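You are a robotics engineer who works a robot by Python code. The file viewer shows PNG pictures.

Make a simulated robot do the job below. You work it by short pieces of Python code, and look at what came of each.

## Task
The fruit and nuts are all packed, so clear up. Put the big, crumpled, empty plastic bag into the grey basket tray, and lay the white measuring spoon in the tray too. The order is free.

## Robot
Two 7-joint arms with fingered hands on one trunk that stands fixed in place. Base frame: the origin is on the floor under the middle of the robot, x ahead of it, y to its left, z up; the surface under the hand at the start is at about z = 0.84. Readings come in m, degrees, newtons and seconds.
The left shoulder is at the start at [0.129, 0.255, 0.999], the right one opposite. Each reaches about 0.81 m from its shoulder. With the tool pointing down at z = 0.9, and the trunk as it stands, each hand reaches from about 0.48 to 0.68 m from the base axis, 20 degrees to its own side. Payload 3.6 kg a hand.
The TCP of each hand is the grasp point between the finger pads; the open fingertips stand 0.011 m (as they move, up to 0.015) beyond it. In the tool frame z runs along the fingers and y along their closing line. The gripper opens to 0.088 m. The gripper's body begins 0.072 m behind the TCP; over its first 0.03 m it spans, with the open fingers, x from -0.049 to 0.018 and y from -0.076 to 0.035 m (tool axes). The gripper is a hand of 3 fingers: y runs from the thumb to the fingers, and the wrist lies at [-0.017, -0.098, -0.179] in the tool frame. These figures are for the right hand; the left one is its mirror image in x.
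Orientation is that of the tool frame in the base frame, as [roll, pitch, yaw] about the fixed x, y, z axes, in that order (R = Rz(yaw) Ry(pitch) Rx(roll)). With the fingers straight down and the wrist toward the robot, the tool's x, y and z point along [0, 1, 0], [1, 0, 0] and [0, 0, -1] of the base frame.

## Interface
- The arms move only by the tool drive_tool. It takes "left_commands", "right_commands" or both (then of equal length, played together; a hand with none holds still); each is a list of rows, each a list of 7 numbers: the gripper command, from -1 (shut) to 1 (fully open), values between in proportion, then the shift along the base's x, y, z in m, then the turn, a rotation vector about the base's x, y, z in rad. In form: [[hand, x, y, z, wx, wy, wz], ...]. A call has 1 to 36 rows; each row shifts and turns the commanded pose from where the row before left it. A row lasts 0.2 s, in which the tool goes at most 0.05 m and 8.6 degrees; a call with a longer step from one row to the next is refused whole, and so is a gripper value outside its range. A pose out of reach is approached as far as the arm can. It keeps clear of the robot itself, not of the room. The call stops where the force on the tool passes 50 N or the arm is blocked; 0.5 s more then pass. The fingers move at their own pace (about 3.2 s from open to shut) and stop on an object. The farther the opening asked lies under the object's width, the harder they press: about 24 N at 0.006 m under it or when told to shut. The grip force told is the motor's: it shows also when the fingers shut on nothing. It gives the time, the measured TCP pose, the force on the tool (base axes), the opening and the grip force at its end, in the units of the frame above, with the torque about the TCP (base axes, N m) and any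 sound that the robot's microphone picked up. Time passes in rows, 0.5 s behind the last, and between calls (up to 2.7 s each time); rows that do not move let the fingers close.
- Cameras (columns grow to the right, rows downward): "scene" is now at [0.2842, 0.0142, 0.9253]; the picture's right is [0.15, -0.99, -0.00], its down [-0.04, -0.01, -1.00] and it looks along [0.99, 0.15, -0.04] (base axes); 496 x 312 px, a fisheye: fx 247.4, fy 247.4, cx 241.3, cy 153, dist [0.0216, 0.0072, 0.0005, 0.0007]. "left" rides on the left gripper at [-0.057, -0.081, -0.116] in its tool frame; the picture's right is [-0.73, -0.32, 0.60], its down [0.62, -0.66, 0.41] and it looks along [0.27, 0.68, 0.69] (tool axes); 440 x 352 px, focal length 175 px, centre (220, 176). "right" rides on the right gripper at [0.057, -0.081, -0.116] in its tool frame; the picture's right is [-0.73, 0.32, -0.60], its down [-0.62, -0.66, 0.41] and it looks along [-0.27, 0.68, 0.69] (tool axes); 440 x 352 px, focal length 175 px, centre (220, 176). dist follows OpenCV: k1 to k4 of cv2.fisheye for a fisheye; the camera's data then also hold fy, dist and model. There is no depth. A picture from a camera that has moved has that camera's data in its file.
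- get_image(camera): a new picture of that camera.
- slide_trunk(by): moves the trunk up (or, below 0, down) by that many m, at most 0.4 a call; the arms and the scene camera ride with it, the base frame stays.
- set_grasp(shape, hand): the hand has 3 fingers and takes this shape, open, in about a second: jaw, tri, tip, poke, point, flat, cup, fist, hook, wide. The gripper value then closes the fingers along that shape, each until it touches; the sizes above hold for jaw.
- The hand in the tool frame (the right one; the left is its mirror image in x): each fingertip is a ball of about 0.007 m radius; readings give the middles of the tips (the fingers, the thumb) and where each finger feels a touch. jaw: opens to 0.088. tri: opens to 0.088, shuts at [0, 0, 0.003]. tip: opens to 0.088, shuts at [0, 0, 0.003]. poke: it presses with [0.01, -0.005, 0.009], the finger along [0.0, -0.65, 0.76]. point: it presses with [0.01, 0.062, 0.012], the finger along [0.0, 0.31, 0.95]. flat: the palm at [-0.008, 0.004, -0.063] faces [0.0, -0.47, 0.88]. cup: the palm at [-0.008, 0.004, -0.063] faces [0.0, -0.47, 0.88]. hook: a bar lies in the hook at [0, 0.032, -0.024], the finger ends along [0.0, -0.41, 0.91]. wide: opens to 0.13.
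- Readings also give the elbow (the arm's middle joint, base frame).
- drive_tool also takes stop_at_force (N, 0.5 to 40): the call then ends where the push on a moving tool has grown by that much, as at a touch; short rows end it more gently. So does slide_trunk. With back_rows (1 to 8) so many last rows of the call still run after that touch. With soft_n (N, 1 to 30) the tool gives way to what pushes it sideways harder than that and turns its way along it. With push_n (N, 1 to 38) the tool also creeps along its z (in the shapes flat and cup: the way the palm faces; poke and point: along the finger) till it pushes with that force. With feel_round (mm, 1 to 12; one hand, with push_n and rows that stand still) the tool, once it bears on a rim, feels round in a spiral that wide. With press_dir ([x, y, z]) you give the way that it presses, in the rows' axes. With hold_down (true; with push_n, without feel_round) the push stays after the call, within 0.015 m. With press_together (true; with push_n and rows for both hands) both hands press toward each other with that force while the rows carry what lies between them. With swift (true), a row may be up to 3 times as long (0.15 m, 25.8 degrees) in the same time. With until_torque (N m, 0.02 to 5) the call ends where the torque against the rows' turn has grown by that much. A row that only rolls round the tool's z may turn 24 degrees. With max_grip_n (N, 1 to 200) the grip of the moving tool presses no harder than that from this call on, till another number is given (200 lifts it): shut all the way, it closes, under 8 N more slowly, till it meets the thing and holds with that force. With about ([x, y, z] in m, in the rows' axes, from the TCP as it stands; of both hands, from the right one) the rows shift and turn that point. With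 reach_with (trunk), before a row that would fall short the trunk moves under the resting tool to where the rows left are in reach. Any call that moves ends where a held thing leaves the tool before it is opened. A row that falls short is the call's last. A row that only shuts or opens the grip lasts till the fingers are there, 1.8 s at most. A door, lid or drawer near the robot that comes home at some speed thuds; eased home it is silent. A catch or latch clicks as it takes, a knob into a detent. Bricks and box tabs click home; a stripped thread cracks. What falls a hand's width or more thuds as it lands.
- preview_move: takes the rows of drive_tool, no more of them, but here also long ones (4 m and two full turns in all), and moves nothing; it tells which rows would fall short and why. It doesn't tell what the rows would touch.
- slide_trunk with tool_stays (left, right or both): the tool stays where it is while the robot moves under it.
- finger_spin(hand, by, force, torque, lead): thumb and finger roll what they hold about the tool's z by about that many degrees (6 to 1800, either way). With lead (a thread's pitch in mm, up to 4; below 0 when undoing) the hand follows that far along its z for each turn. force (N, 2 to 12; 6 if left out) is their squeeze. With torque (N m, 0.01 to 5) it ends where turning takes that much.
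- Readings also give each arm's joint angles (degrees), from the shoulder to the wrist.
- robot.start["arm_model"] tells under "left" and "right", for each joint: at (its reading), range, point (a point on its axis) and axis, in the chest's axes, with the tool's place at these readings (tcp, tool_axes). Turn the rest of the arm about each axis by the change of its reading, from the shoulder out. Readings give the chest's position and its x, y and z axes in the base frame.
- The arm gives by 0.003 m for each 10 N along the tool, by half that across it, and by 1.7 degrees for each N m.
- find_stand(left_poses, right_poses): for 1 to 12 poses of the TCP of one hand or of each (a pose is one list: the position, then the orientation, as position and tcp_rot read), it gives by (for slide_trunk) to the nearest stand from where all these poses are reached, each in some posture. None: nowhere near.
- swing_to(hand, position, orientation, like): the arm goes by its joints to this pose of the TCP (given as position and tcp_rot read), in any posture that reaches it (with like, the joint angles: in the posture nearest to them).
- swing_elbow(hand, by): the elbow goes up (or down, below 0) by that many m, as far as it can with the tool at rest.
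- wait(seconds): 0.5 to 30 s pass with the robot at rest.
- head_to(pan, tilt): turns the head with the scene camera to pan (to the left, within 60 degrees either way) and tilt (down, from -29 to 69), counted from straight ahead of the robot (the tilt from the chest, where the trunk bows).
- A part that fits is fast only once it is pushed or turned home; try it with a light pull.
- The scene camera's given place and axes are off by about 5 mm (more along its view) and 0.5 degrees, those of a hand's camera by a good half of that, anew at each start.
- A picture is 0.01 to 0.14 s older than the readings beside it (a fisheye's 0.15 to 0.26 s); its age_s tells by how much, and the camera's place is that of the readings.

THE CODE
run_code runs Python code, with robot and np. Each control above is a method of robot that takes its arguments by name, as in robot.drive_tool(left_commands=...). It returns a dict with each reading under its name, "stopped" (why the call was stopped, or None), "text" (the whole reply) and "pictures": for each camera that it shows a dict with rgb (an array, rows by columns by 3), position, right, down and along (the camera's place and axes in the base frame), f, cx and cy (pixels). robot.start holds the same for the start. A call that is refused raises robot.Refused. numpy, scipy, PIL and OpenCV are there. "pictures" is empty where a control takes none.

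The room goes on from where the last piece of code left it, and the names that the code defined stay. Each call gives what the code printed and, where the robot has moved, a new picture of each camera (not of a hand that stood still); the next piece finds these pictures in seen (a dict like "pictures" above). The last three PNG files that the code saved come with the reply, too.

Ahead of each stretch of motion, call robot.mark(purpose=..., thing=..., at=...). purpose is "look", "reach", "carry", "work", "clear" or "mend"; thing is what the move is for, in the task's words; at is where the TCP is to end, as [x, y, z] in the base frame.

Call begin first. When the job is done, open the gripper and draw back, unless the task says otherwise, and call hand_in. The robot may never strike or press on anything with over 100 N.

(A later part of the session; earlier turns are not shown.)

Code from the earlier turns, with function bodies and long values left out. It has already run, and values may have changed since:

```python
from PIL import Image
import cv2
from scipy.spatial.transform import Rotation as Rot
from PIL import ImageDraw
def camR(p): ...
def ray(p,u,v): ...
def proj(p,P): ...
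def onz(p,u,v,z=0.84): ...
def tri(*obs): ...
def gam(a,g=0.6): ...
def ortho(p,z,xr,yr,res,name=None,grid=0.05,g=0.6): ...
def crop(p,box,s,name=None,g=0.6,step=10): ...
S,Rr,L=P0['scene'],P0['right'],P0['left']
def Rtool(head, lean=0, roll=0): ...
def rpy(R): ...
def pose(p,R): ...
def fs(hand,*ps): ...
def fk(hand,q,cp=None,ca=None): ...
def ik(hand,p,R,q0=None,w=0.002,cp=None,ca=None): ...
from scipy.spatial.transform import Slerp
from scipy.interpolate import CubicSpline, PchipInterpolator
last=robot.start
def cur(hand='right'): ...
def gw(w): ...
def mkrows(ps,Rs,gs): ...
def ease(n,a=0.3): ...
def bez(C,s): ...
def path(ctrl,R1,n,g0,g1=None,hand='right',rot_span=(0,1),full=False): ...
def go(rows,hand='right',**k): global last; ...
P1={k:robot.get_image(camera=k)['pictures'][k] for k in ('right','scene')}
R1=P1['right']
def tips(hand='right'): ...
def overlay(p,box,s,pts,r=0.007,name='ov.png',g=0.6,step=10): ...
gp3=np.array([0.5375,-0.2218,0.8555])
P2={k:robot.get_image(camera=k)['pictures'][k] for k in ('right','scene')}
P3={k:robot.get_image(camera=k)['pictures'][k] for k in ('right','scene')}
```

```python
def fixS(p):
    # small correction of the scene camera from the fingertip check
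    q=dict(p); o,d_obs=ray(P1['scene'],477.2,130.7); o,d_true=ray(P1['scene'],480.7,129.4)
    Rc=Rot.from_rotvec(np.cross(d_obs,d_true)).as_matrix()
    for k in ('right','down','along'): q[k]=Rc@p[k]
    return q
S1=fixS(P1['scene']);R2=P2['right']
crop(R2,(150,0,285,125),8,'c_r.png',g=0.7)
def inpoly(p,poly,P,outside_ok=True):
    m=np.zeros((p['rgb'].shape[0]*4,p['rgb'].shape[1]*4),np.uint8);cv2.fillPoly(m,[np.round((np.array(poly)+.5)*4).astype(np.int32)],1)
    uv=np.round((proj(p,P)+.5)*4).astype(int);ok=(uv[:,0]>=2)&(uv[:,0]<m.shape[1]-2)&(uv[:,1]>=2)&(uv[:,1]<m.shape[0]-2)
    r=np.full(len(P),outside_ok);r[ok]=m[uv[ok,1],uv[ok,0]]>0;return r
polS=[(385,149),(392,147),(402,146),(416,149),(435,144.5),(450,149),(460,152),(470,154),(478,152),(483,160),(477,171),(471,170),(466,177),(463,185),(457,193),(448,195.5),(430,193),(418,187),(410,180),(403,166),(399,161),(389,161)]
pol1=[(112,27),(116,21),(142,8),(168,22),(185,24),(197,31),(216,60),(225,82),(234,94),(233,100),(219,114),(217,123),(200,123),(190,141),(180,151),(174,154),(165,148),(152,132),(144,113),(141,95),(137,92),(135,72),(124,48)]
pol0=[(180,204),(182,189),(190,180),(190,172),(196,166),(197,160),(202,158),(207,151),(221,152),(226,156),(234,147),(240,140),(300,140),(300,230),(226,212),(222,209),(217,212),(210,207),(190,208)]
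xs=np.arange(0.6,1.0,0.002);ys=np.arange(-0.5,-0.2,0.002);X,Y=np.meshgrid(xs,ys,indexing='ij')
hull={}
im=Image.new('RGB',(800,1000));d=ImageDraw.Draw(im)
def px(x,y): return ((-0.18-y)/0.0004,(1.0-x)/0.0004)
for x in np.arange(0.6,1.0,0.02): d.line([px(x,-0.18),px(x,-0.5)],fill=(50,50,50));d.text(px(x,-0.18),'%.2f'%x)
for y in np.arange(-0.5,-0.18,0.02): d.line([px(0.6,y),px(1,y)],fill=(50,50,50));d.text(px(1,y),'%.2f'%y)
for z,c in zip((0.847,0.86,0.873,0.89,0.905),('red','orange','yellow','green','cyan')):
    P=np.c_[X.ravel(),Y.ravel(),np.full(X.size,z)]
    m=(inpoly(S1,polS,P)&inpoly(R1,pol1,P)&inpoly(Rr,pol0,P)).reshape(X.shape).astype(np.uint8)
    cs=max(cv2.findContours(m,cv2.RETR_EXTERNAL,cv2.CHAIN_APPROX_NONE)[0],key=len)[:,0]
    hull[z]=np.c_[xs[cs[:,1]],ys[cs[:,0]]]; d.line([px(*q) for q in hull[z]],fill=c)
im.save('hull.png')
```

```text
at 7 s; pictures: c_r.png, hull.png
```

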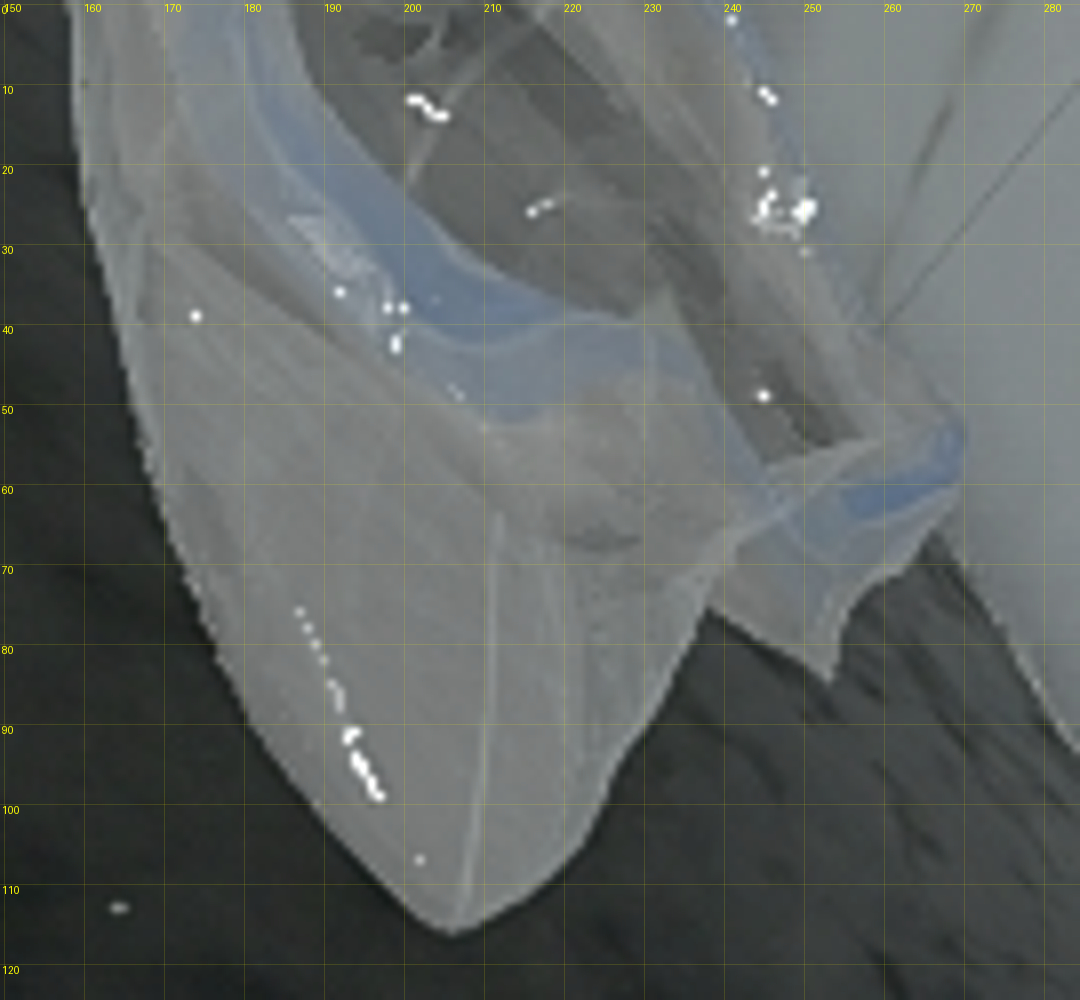

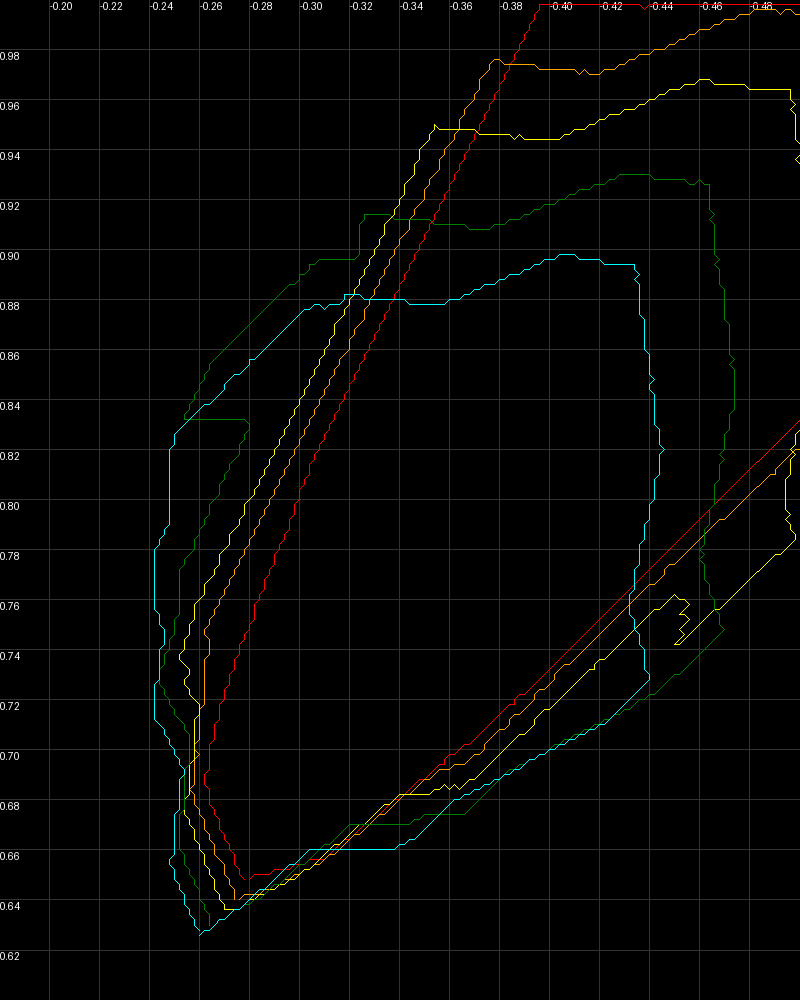

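```python
pp=np.array([0.482,0.171,0.859]);Rp=Rtool(45,-8)
p0,_=cur()
rows,ps,Rs=path([p0+[0,0,0.13],[0.53,-0.05,1.0],[pp[0],pp[1],1.0],[pp[0],pp[1],0.925]],Rp,22,-1,rot_span=(0.05,0.95),full=True)
print(ps.round(3))
print(robot.preview_move(right_commands=rows+[[-1,0,0,-0.066,0,0,0]])['text'])
```

```text
rows 22 max step 0.0314 max turn 7.4
[[ 0.537 -0.222  0.855]
 [ 0.537 -0.222  0.858]
 [ 0.537 -0.222  0.865]
 [ 0.537 -0.22   0.876]
 [ 0.537 -0.216  0.892]
 [ 0.536 -0.206  0.911]
 [ 0.535 -0.189  0.931]
 [ 0.533 -0.164  0.949]
 [ 0.53  -0.135  0.962]
 [ 0.526 -0.106  0.971]
 [ 0.523 -0.075  0.977]
 [ 0.519 -0.044  0.982]
 [ 0.514 -0.013  0.984]
 [ 0.509  0.018  0.984]
 [ 0.505  0.049  0.983]
 [ 0.499  0.079  0.98 ]
 [ 0.494  0.109  0.974]
 [ 0.489  0.134  0.966]
 [ 0.486  0.152  0.956]
 [ 0.483  0.164  0.945]
 [ 0.482  0.17   0.934]
 [ 0.482  0.171  0.927]
 [ 0.482  0.171  0.925]]
every row is in reach
right fingertips at the last pose, as now bent (base frame): [[0.482, 0.185, 0.853], [0.496, 0.171, 0.853], [0.473, 0.162, 0.858]]
at 7 s; pictures: scene
```

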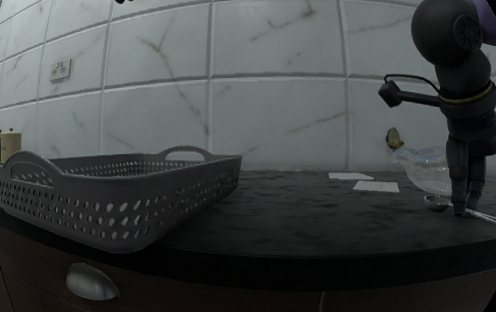

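```python
robot.mark(purpose='carry',thing='white measuring spoon',at=pp.tolist())
go(rows[:4])
P4={k:robot.get_image(camera=k)['pictures'][k] for k in ('right','scene')}
overlay(P4['right'],(120,120,300,300),5,tips(),name='ov_r.png')
crop(P4['scene'],(410,145,496,210),12,'c_s.png')
```

```text
stopped: stopped in row 4 (right hand): the held thing left the tool; the commanded pose is now the measured one
t: 8.4
right_position: [0.5366, -0.2167, 0.8912]
right_tcp_rot: [-179.9, 0.5, 35.8]
right_ft_force: [0.4, 0.0, -0.3]
right_wrist_torque: [0.02, 0.01, -0.02]
right_width: 0.0
right_grip_force: 2.4
right_shape: jaw
right_fingertips: [[0.0101, 0.0051, 0.0041], [-0.0095, 0.005, 0.0042], [0.0006, -0.0073, 0.0028]]
right_joint angles: [139.8, 34.7, -114.3, 118.4, 84.3, -98.9, 130.5]
right_elbow: [0.3629, -0.4104, 1.1367]
right joints allow a turn about the tool's z of: [80.0, -280.0]
trunk travel left (down, up): [-0.147, 0.61]
chest position: [0.1135, 0.001, 1.0041]
chest axes: [[0.9576, 0.0, -0.288], [0.0, 1.0, -0.0002], [0.288, 0.0002, 0.9576]]
head pan, tilt: [8.7, 2.0]
stopped in row 4 (right hand): the held thing left the tool; the commanded pose is now the measured one
at 8 s; pictures: scene, right, ov_r.png, c_s.png
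```

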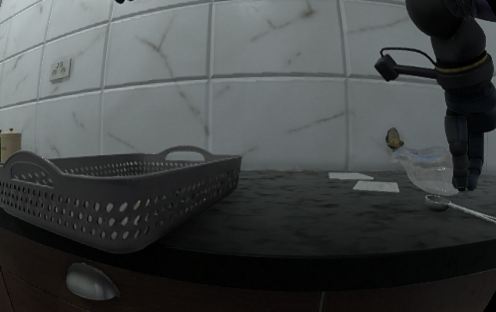

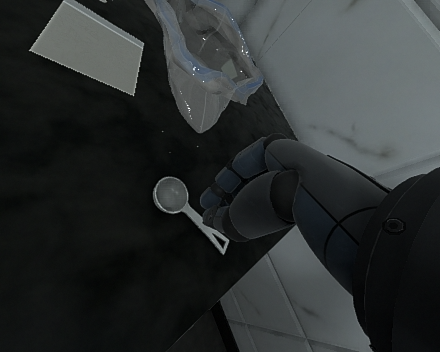

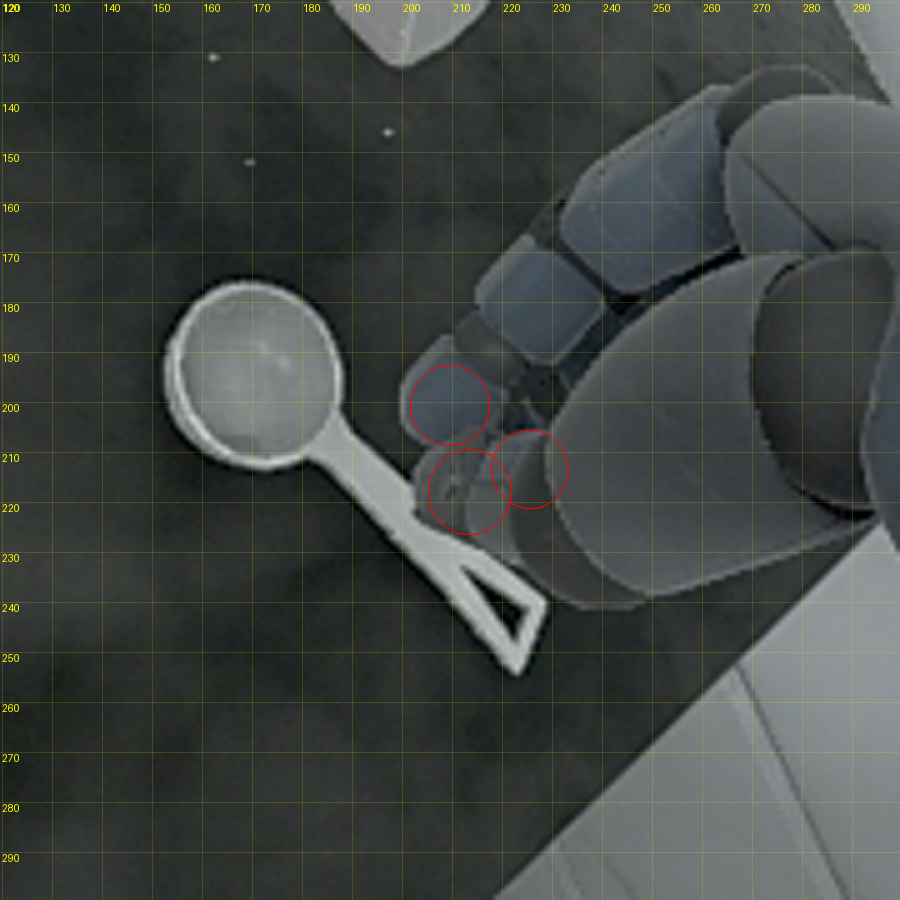

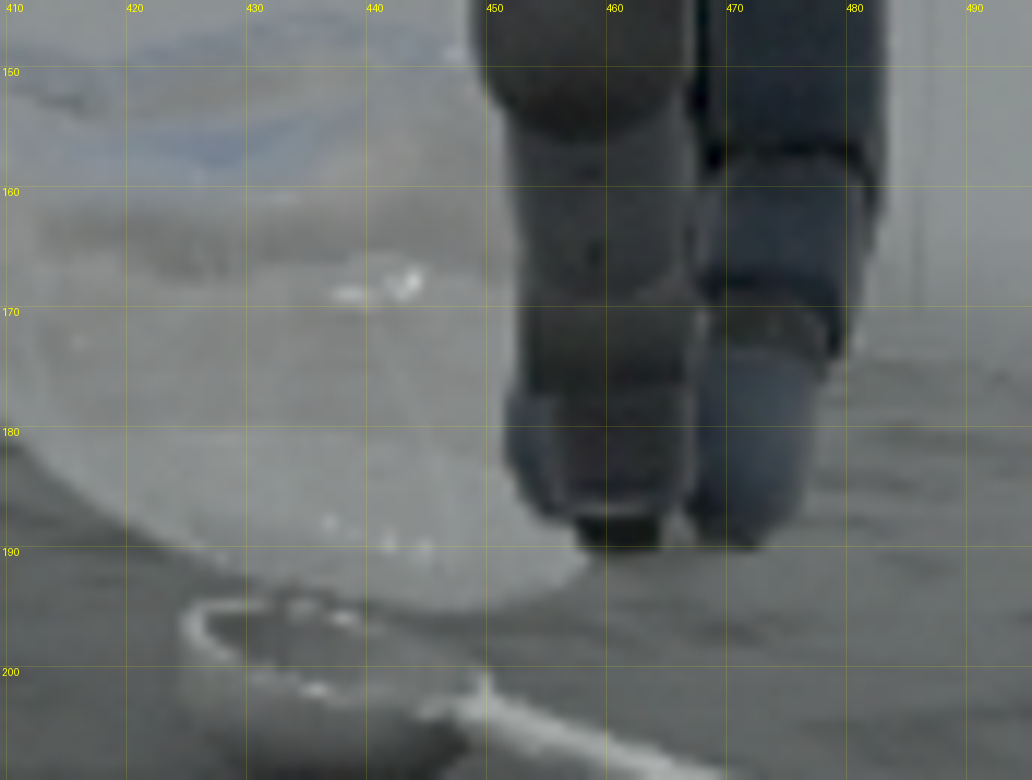

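```python
R4=P4['right']
print('bowl',onz(R4,171,194,0.859),'was',onz(R2,182.7,183.5,0.859))
print('neck',onz(R4,184.7,206.7,0.8555),'was',onz(R2,198,197.5,0.8555))
print('hole',onz(R4,211.3,232.7,0.847))
print('end',onz(R4,226,247.5,0.843))
ortho(R4,0.852,(0.46,0.62),(-0.30,-0.14),0.0002,'o_r.png',grid=0.01)
ortho(P3['right'],0.852,(0.46,0.62),(-0.30,-0.14),0.0002,'o_r2.png',grid=0.01)
```

```text
bowl [ 0.56884125 -0.19808731  0.859     ] was [ 0.56945858 -0.19913806  0.859     ]
neck [ 0.55354774 -0.20884729  0.8555    ] was [ 0.55519409 -0.20912558  0.8555    ]
hole [ 0.51829471 -0.23257921  0.847     ]
end [ 0.49573321 -0.24636359  0.843     ]
at 8 s; pictures: o_r.png, o_r2.png
```

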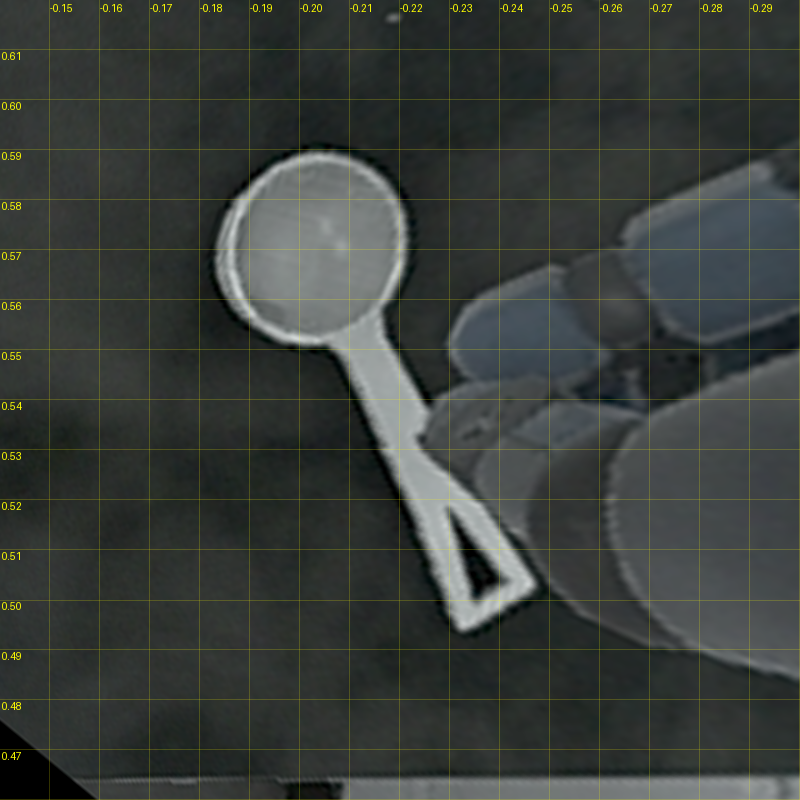

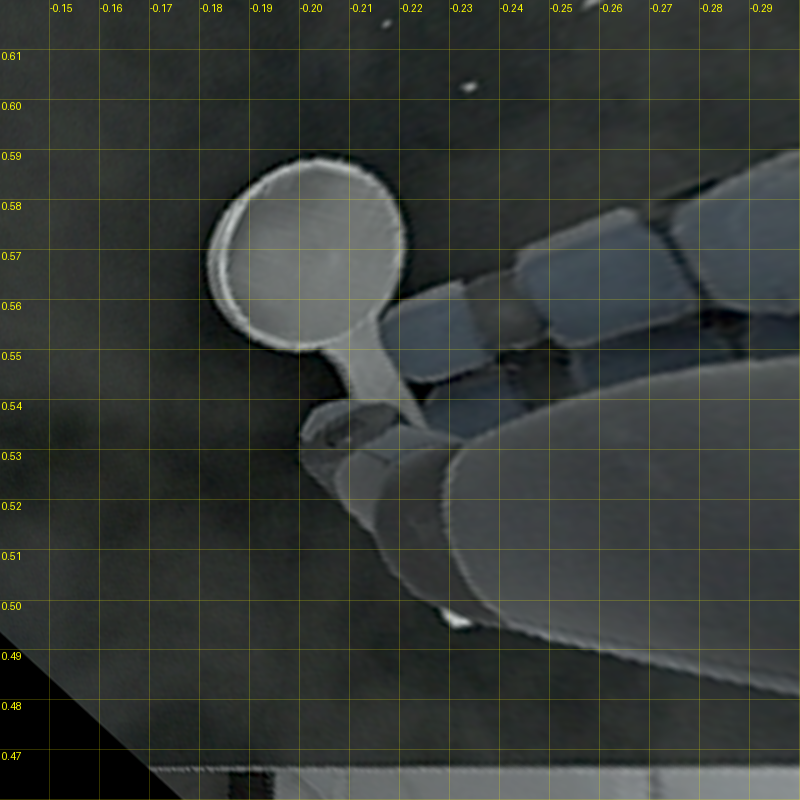

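```python
robot.mark(purpose='mend',thing='white measuring spoon',at=[0.5385,-0.2205,0.852])
g=gw(0.026)
rows=path([[0.5385,-0.2205,0.875],[0.5385,-0.2205,0.8555]],Rtool(-56.6,4),7,g)
rows+=[[g,0,0,-0.001,0,0,0]]*6
go(rows,stop_at_force=2.0)
P5={k:robot.get_image(camera=k)['pictures'][k] for k in ('right','scene')}
print(tips())
overlay(P5['right'],(120,120,300,300),5,tips(),name='ov_r.png')
crop(P5['scene'],(410,170,496,235),12,'c_s.png')
```

```text
rows 7 max step 0.0073 max turn 1.0
stopped: stopped in row 12 (right hand): the force on the tool changed by as much as was asked; the commanded pose now lies on the row's line, as far along as the tool got
t: 11.7
right_position: [0.5379, -0.2203, 0.8535]
right_tcp_rot: [176.5, -0.1, 33.5]
right_ft_force: [-0.5, 0.0, 1.3]
right_wrist_torque: [-0.02, 0.01, 0.01]
right_width: 0.0253
right_grip_force: 0.0
right_shape: jaw
right_fingertips: [[0.0098, 0.0201, 0.0044], [-0.0099, 0.0202, 0.0037], [0.0007, -0.0208, 0.0024]]
right_touch: [-, -, [0.0042, -0.0239, 0.0122]]
right_joint angles: [135.4, 32.5, -117.4, 119.9, 78.5, -99.3, 138.0]
right_elbow: [0.3793, -0.3975, 1.1218]
right joints allow a turn about the tool's z of: [60.0, -290.0]
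trunk travel left (down, up): [-0.147, 0.61]
chest position: [0.1137, 0.0011, 1.0041]
chest axes: [[0.9576, -0.0001, -0.2882], [0.0, 1.0, -0.0003], [0.2882, 0.0003, 0.9576]]
head pan, tilt: [8.7, 2.0]
stopped in row 12 (right hand): the force on the tool changed by as much as was asked; the commanded pose now lies on the row's line, as far along as the tool got
[[ 0.55729817 -0.23184181  0.85035239]
 [ 0.54090113 -0.24276323  0.85102281]
 [ 0.52711105 -0.20271982  0.84983589]]
at 12 s; pictures: scene, right, ov_r.png, c_s.png
```

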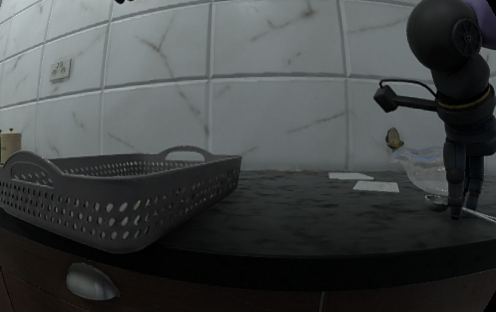

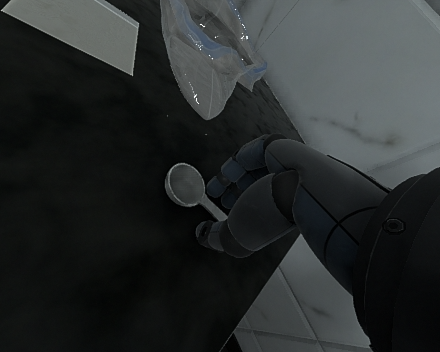

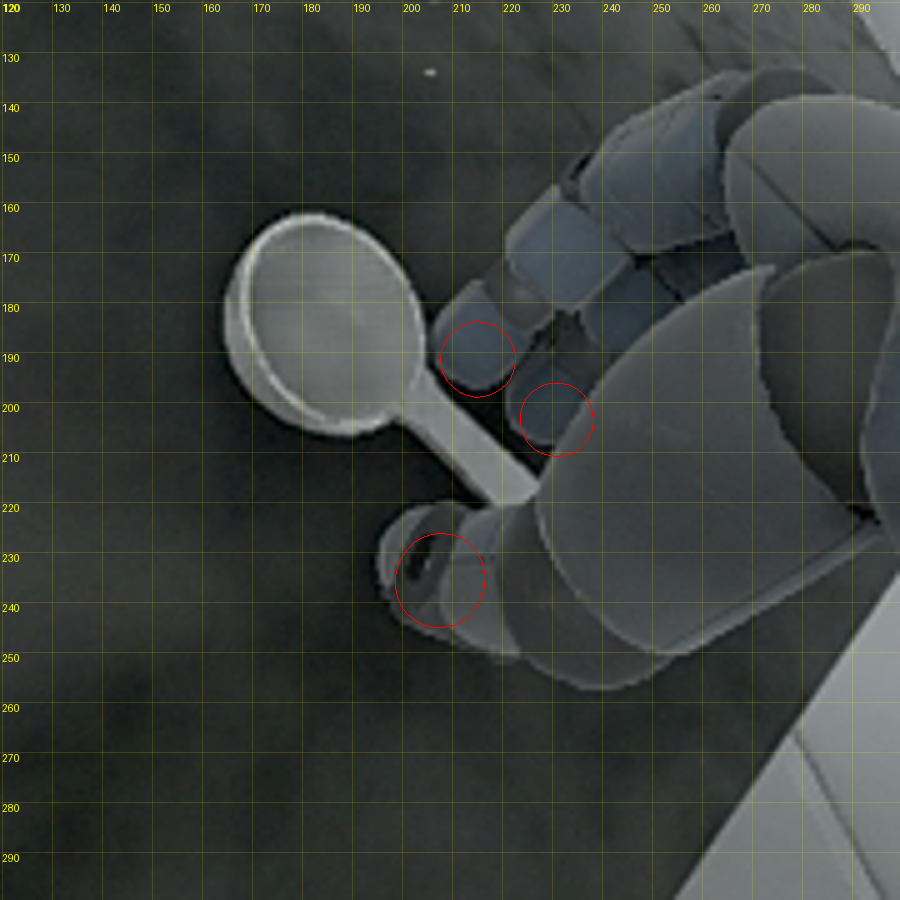

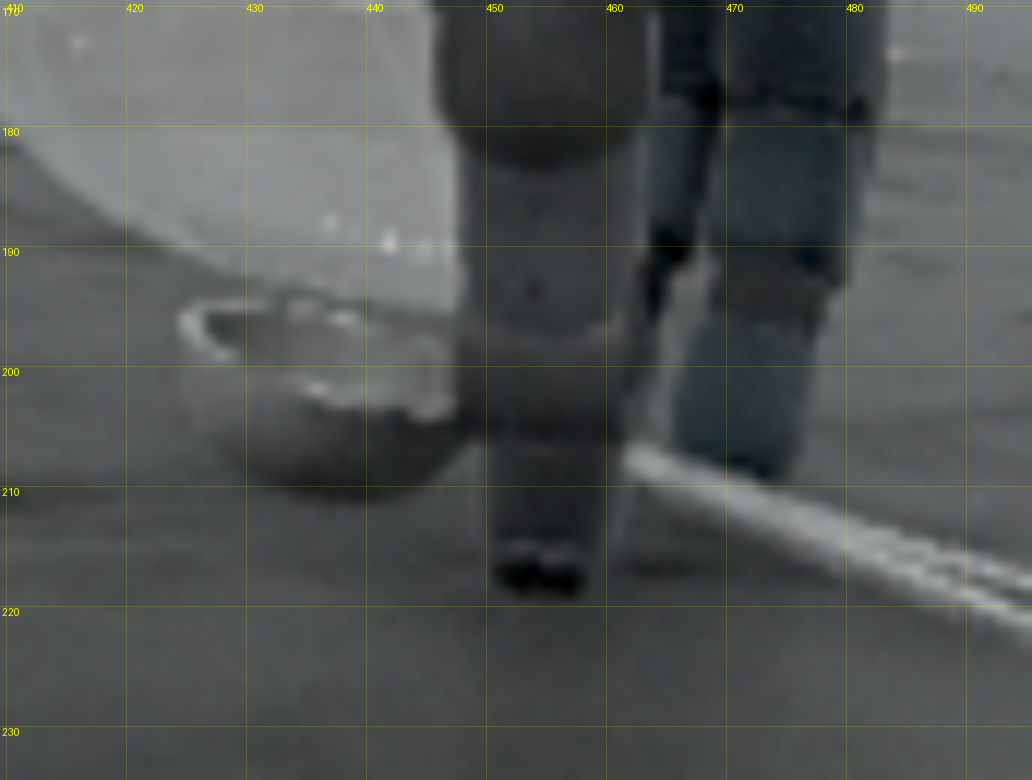

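```python
robot.mark(purpose='mend',thing='white measuring spoon',at=[0.538,-0.2205,0.852])
go([[gw(0.020),0,0,-0.0004,0,0,0],[gw(0.015),0,0,-0.0008,0,0,0],[-1,0,0,0,0,0,0],[-1,0,0,0,0,0,0]],max_grip_n=5)
P6={k:robot.get_image(camera=k)['pictures'][k] for k in ('right','scene')}
print(tips())
overlay(P6['right'],(120,120,300,300),5,tips(),name='ov_r.png')
crop(P6['scene'],(410,170,496,235),12,'c_s.png')
```

```text
stopped: None
t: 13.3
right_position: [0.5389, -0.2212, 0.8528]
right_tcp_rot: [175.9, 0.1, 33.5]
right_ft_force: [0.7, 0.7, 0.9]
right_mean force: [-0.03, 0.29, 0.95]
right_wrist_torque: [-0.01, 0.03, 0.04]
right_width: 0.0126
right_grip_force: 4.6
right_shape: jaw
right_fingertips: [[0.0104, 0.0118, 0.0029], [-0.0099, 0.0126, 0.0034], [0.0, -0.0116, 0.0023]]
right_touch: [[0.0099, 0.0053, 0.0017], [-0.0092, 0.006, 0.0042], [0.0013, -0.0079, 0.0034]]
right_joint angles: [135.3, 32.1, -117.6, 119.8, 78.4, -99.6, 138.2]
right_elbow: [0.3811, -0.4008, 1.122]
right joints allow a turn about the tool's z of: [60.0, -290.0]
trunk travel left (down, up): [-0.147, 0.61]
chest position: [0.1137, 0.0011, 1.0041]
chest axes: [[0.9576, -0.0001, -0.2883], [0.0, 1.0, -0.0003], [0.2883, 0.0003, 0.9576]]
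head pan, tilt: [8.7, 2.0]
[[ 0.55418005 -0.22544941  0.85073294]
 [ 0.5377117  -0.23734935  0.85032685]
 [ 0.53260013 -0.21169182  0.84967652]]
at 13 s; pictures: scene, right, ov_r.png, c_s.png
```

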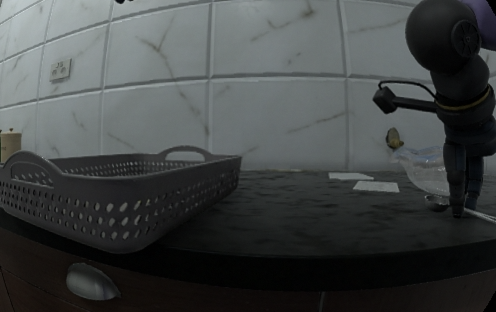

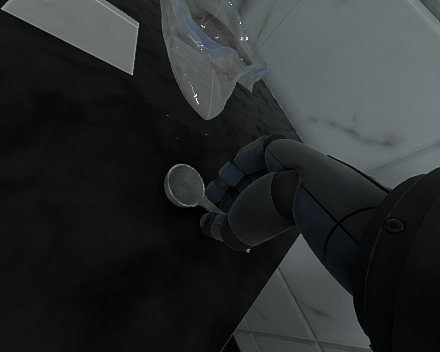

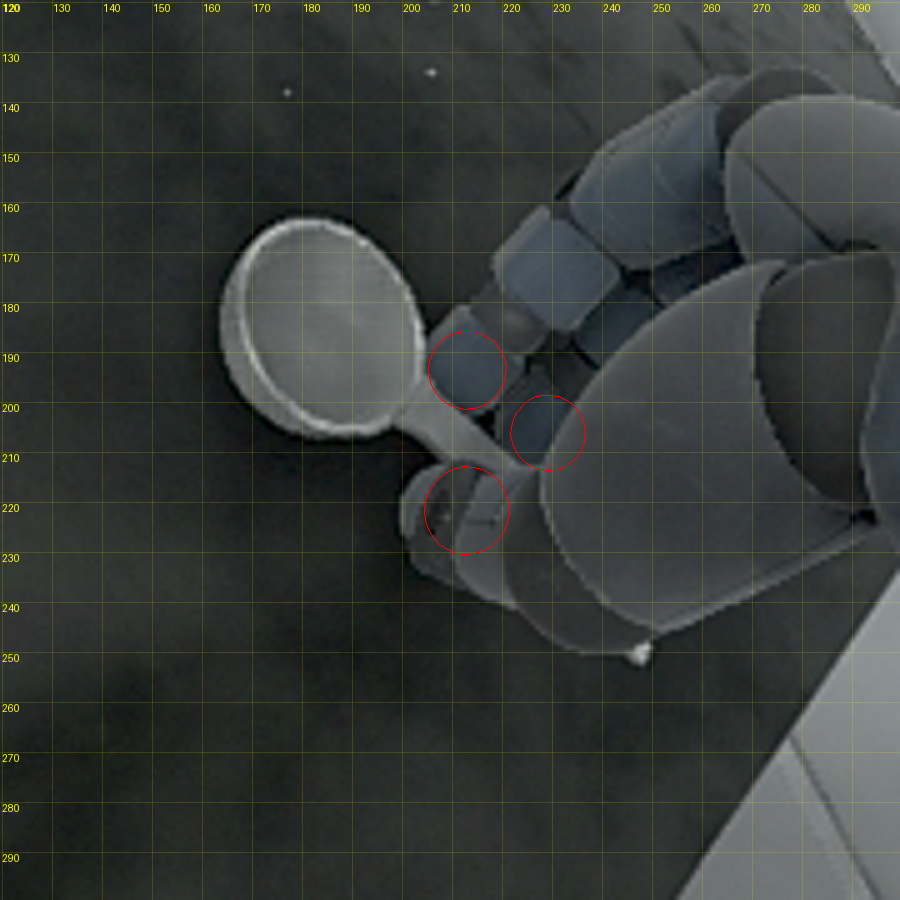

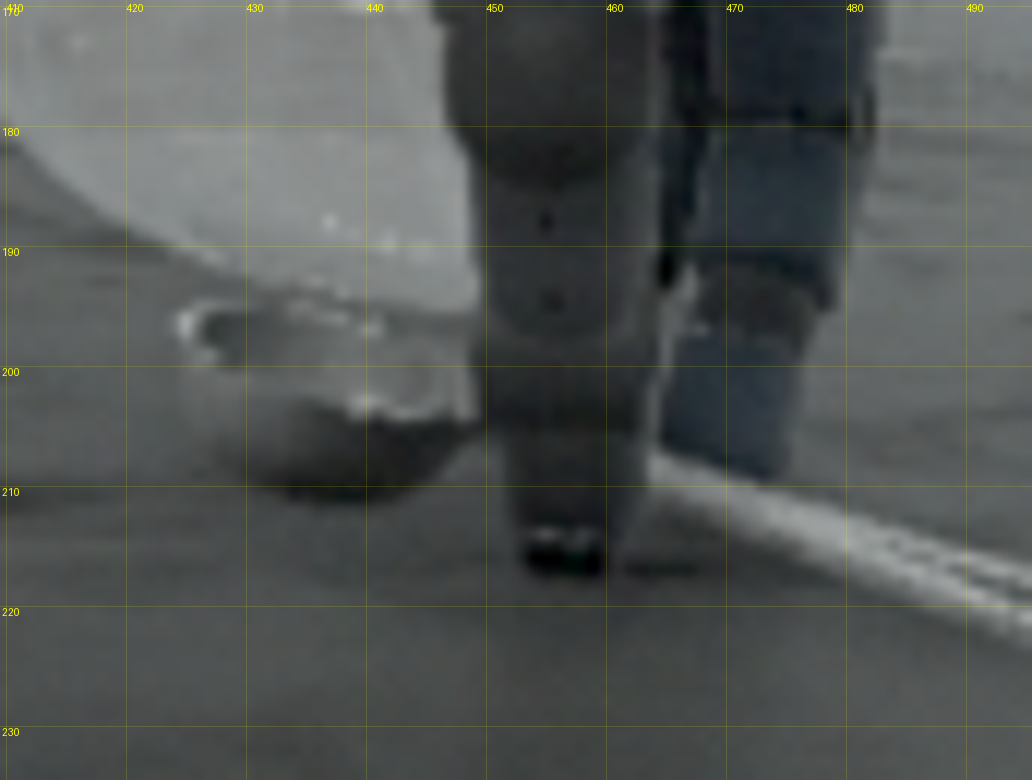

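```python
pp=np.array([0.482,0.171,0.857]);Rp=Rtool(45,-3)
p0,_=cur()
rows,ps,Rs=path([p0+[0,0,0.13],[0.53,-0.05,1.0],[pp[0],pp[1],1.0],[pp[0],pp[1],0.925]],Rp,22,-1,rot_span=(0.05,0.95),full=True)
robot.mark(purpose='carry',thing='white measuring spoon',at=pp.tolist())
go(rows[:3])
P7={k:robot.get_image(camera=k)['pictures'][k] for k in ('right','scene')}
overlay(P7['right'],(120,120,300,300),5,tips(),name='ov_r.png')
crop(P7['scene'],(410,155,496,220),12,'c_s.png')
```

```text
rows 22 max step 0.0314 max turn 7.3
stopped: stopped in row 3 (right hand): the held thing left the tool; the commanded pose is now the measured one
t: 14.4
right_position: [0.5384, -0.2179, 0.8725]
right_tcp_rot: [175.9, 0.1, 33.5]
right_ft_force: [-0.5, -0.2, 0.8]
right_wrist_torque: [0.01, -0.01, 0.0]
right_width: 0.0074
right_grip_force: 0.0
right_shape: jaw
right_fingertips: [[0.0104, 0.0087, 0.0032], [-0.0106, 0.0089, 0.0031], [0.0007, -0.009, 0.0007]]
right_joint angles: [137.2, 32.4, -115.8, 119.2, 80.6, -101.1, 136.3]
right_elbow: [0.3737, -0.3991, 1.1318]
right joints allow a turn about the tool's z of: [50.0, -290.0]
trunk travel left (down, up): [-0.147, 0.61]
chest position: [0.1138, 0.0011, 1.004]
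chest axes: [[0.9575, -0.0001, -0.2883], [0.0, 1.0, -0.0003], [0.2883, 0.0002, 0.9575]]
head pan, tilt: [8.7, 2.0]
stopped in row 3 (right hand): the held thing left the tool; the commanded pose is now the measured one
at 14 s; pictures: scene, right, ov_r.png, c_s.png
```

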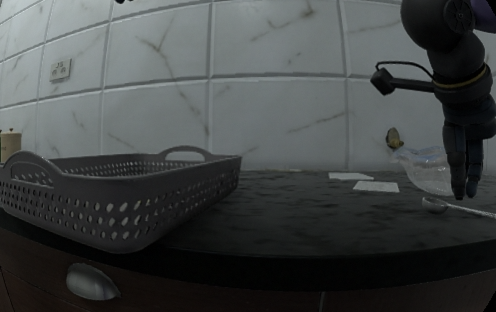

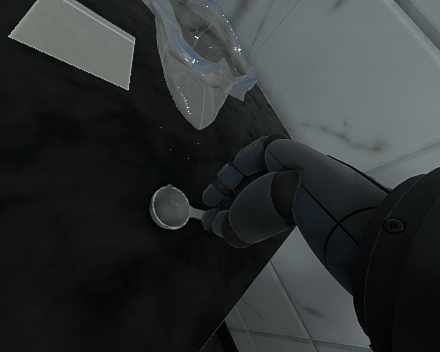

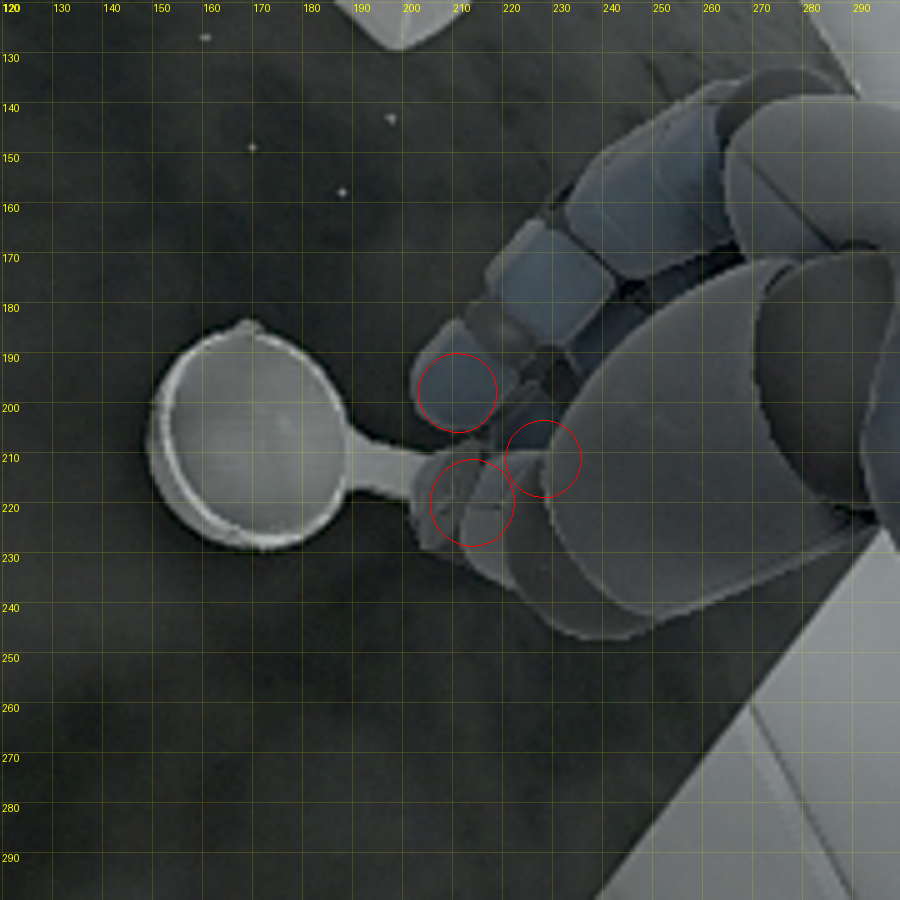

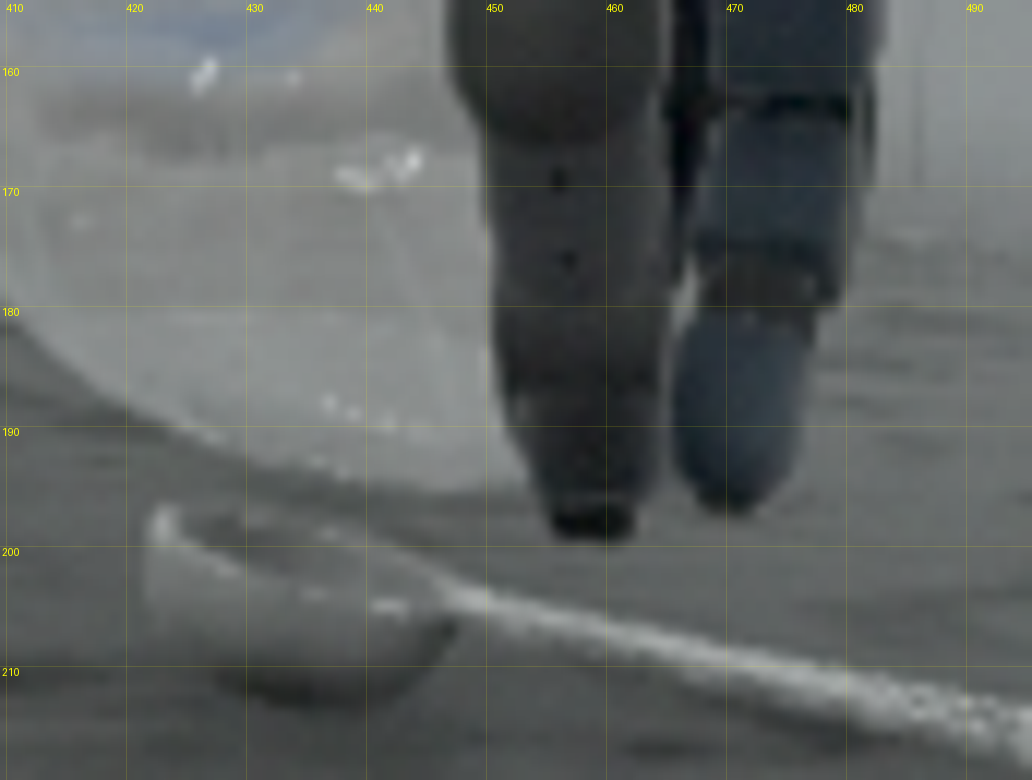

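```python
P7={k:robot.get_image(camera=k)['pictures'][k] for k in ('right','scene')}
R7=P7['right'];S7=fixS(P7['scene'])
print('bowl',onz(R7,171,207,0.859),tri((R7,171,207),(S7,434.7,200.7)))
print('neck',onz(R7,190,213,0.8555))
print('h',onz(S7,470,209.5,0.850),onz(S7,485,212.5,0.847),onz(S7,495,215,0.8455))
ortho(R7,0.859,(0.46,0.62),(-0.30,-0.14),0.0002,'o_r.png',grid=0.01)
crop(R7,(120,120,300,300),5,name='ov_r.png')
crop(P7['scene'],(410,155,496,220),12,'c_s.png')
```

```text
bowl [ 0.55898718 -0.18639719  0.859     ] (array([ 0.5583, -0.1889,  0.8582]), [0.002, 0.002])
neck [ 0.54874934 -0.20281868  0.8555    ]
h [ 0.53476404 -0.23467938  0.85      ] [ 0.52472474 -0.25392079  0.847     ] [ 0.51443436 -0.26305299  0.8455    ]
at 14 s; pictures: o_r.png, ov_r.png, c_s.png
```

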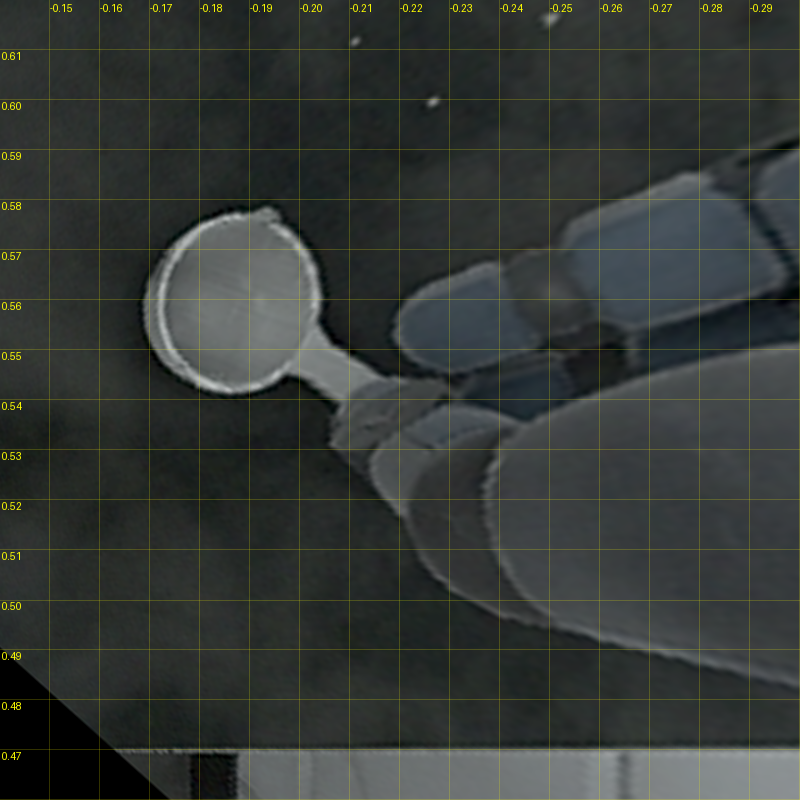

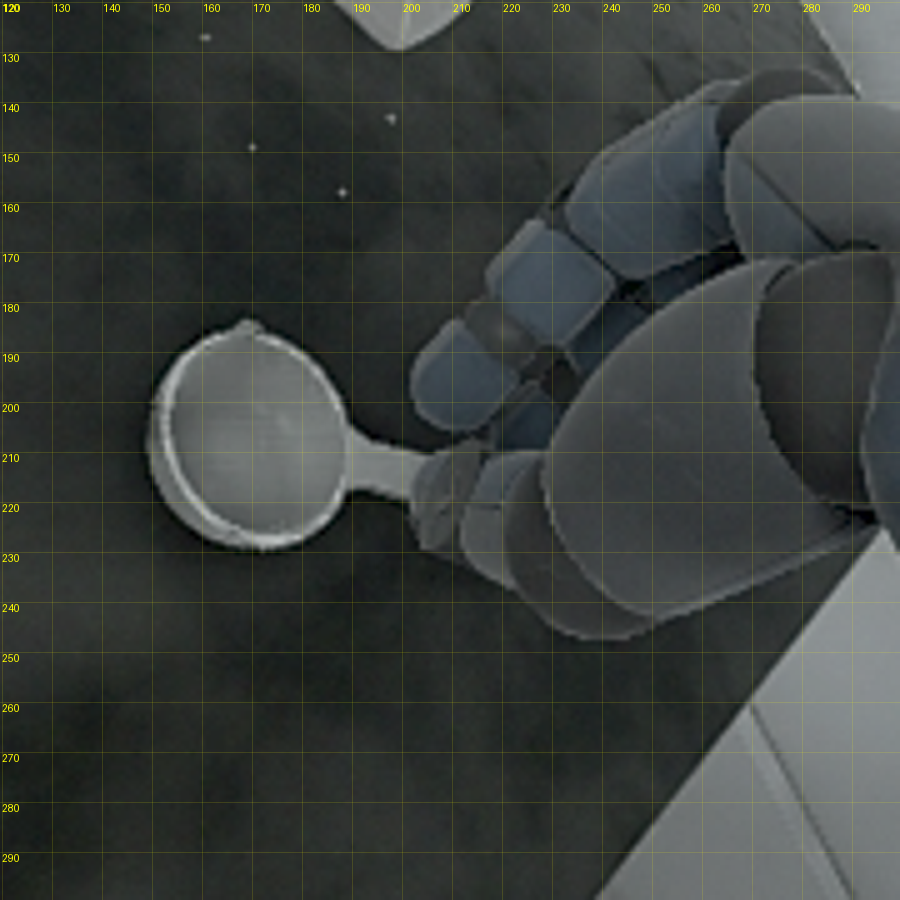

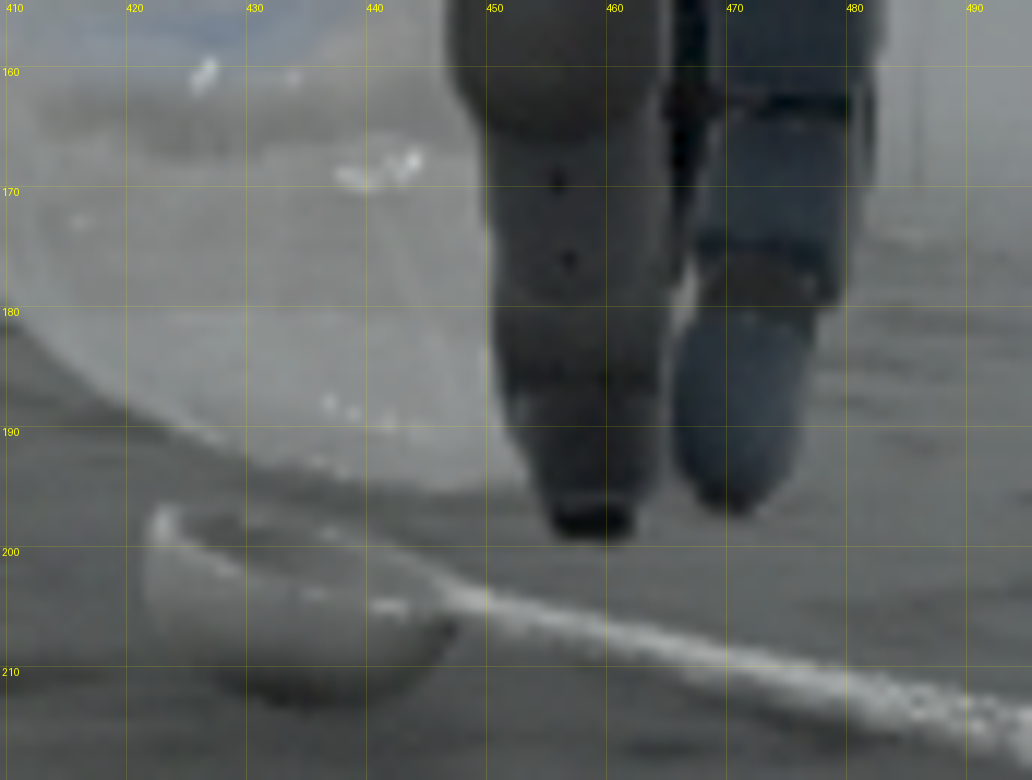

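```python
bc=np.array([0.559,-0.1872,0.8555]); g=gw(0.056)
p0,R0=cur();Rg=Rtool(-24,2)
t=np.arange(16)
sxy=np.r_[ease(10),np.ones(5)]
z=PchipInterpolator([0,4,8,11,14,15],[p0[2],0.882,0.882,0.874,0.8575,bc[2]])(t)
ps=np.c_[p0[:2]+np.outer(sxy,bc[:2]-p0[:2]),z]
Rs=Slerp([0,1],Rot.from_matrix([R0,Rg]))(np.clip(sxy,0,1)).as_matrix()
rows=mkrows(ps,Rs,np.full(16,g))
robot.mark(purpose='mend',thing='white measuring spoon',at=bc.tolist())
go(rows)
P8={k:robot.get_image(camera=k)['pictures'][k] for k in ('right','scene')}
print(tips())
overlay(P8['right'],(140,130,300,290),6,tips(),name='ov_r.png')
ortho(P8['right'],0.858,(0.48,0.64),(-0.29,-0.13),0.0002,'o_r.png',grid=0.01)
crop(P8['scene'],(390,160,496,235),10,'c_s.png')
```

```text
rows 15 max step 0.0065 max turn 4.7
stopped: None
t: 17.8
right_position: [0.5588, -0.1875, 0.8568]
right_tcp_rot: [178.0, -0.2, 66.1]
right_ft_force: [-0.9, 0.5, 0.3]
right_wrist_torque: [-0.01, 0.02, 0.0]
right_width: 0.0546
right_grip_force: 0.0
right_shape: jaw
right_fingertips: [[0.0092, 0.0352, 0.0041], [-0.0104, 0.0351, 0.0042], [-0.0007, -0.036, 0.0022]]
right_joint angles: [134.5, 38.1, -115.2, 123.0, 66.5, -83.6, 110.0]
right_elbow: [0.3674, -0.4287, 1.1116]
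right joints allow a turn about the tool's z of: [100.0, -250.0]
trunk travel left (down, up): [-0.147, 0.61]
chest position: [0.1135, 0.001, 1.0046]
chest axes: [[0.9577, -0.0001, -0.2877], [0.0, 1.0, -0.0002], [0.2877, 0.0002, 0.9577]]
head pan, tilt: [8.7, 2.0]
[[ 0.59482429 -0.19339003  0.85396309]
 [ 0.58679553 -0.21126989  0.85379125]
 [ 0.52569839 -0.17358384  0.85334254]]
at 18 s; pictures: scene, right, ov_r.png, o_r.png, c_s.png
```

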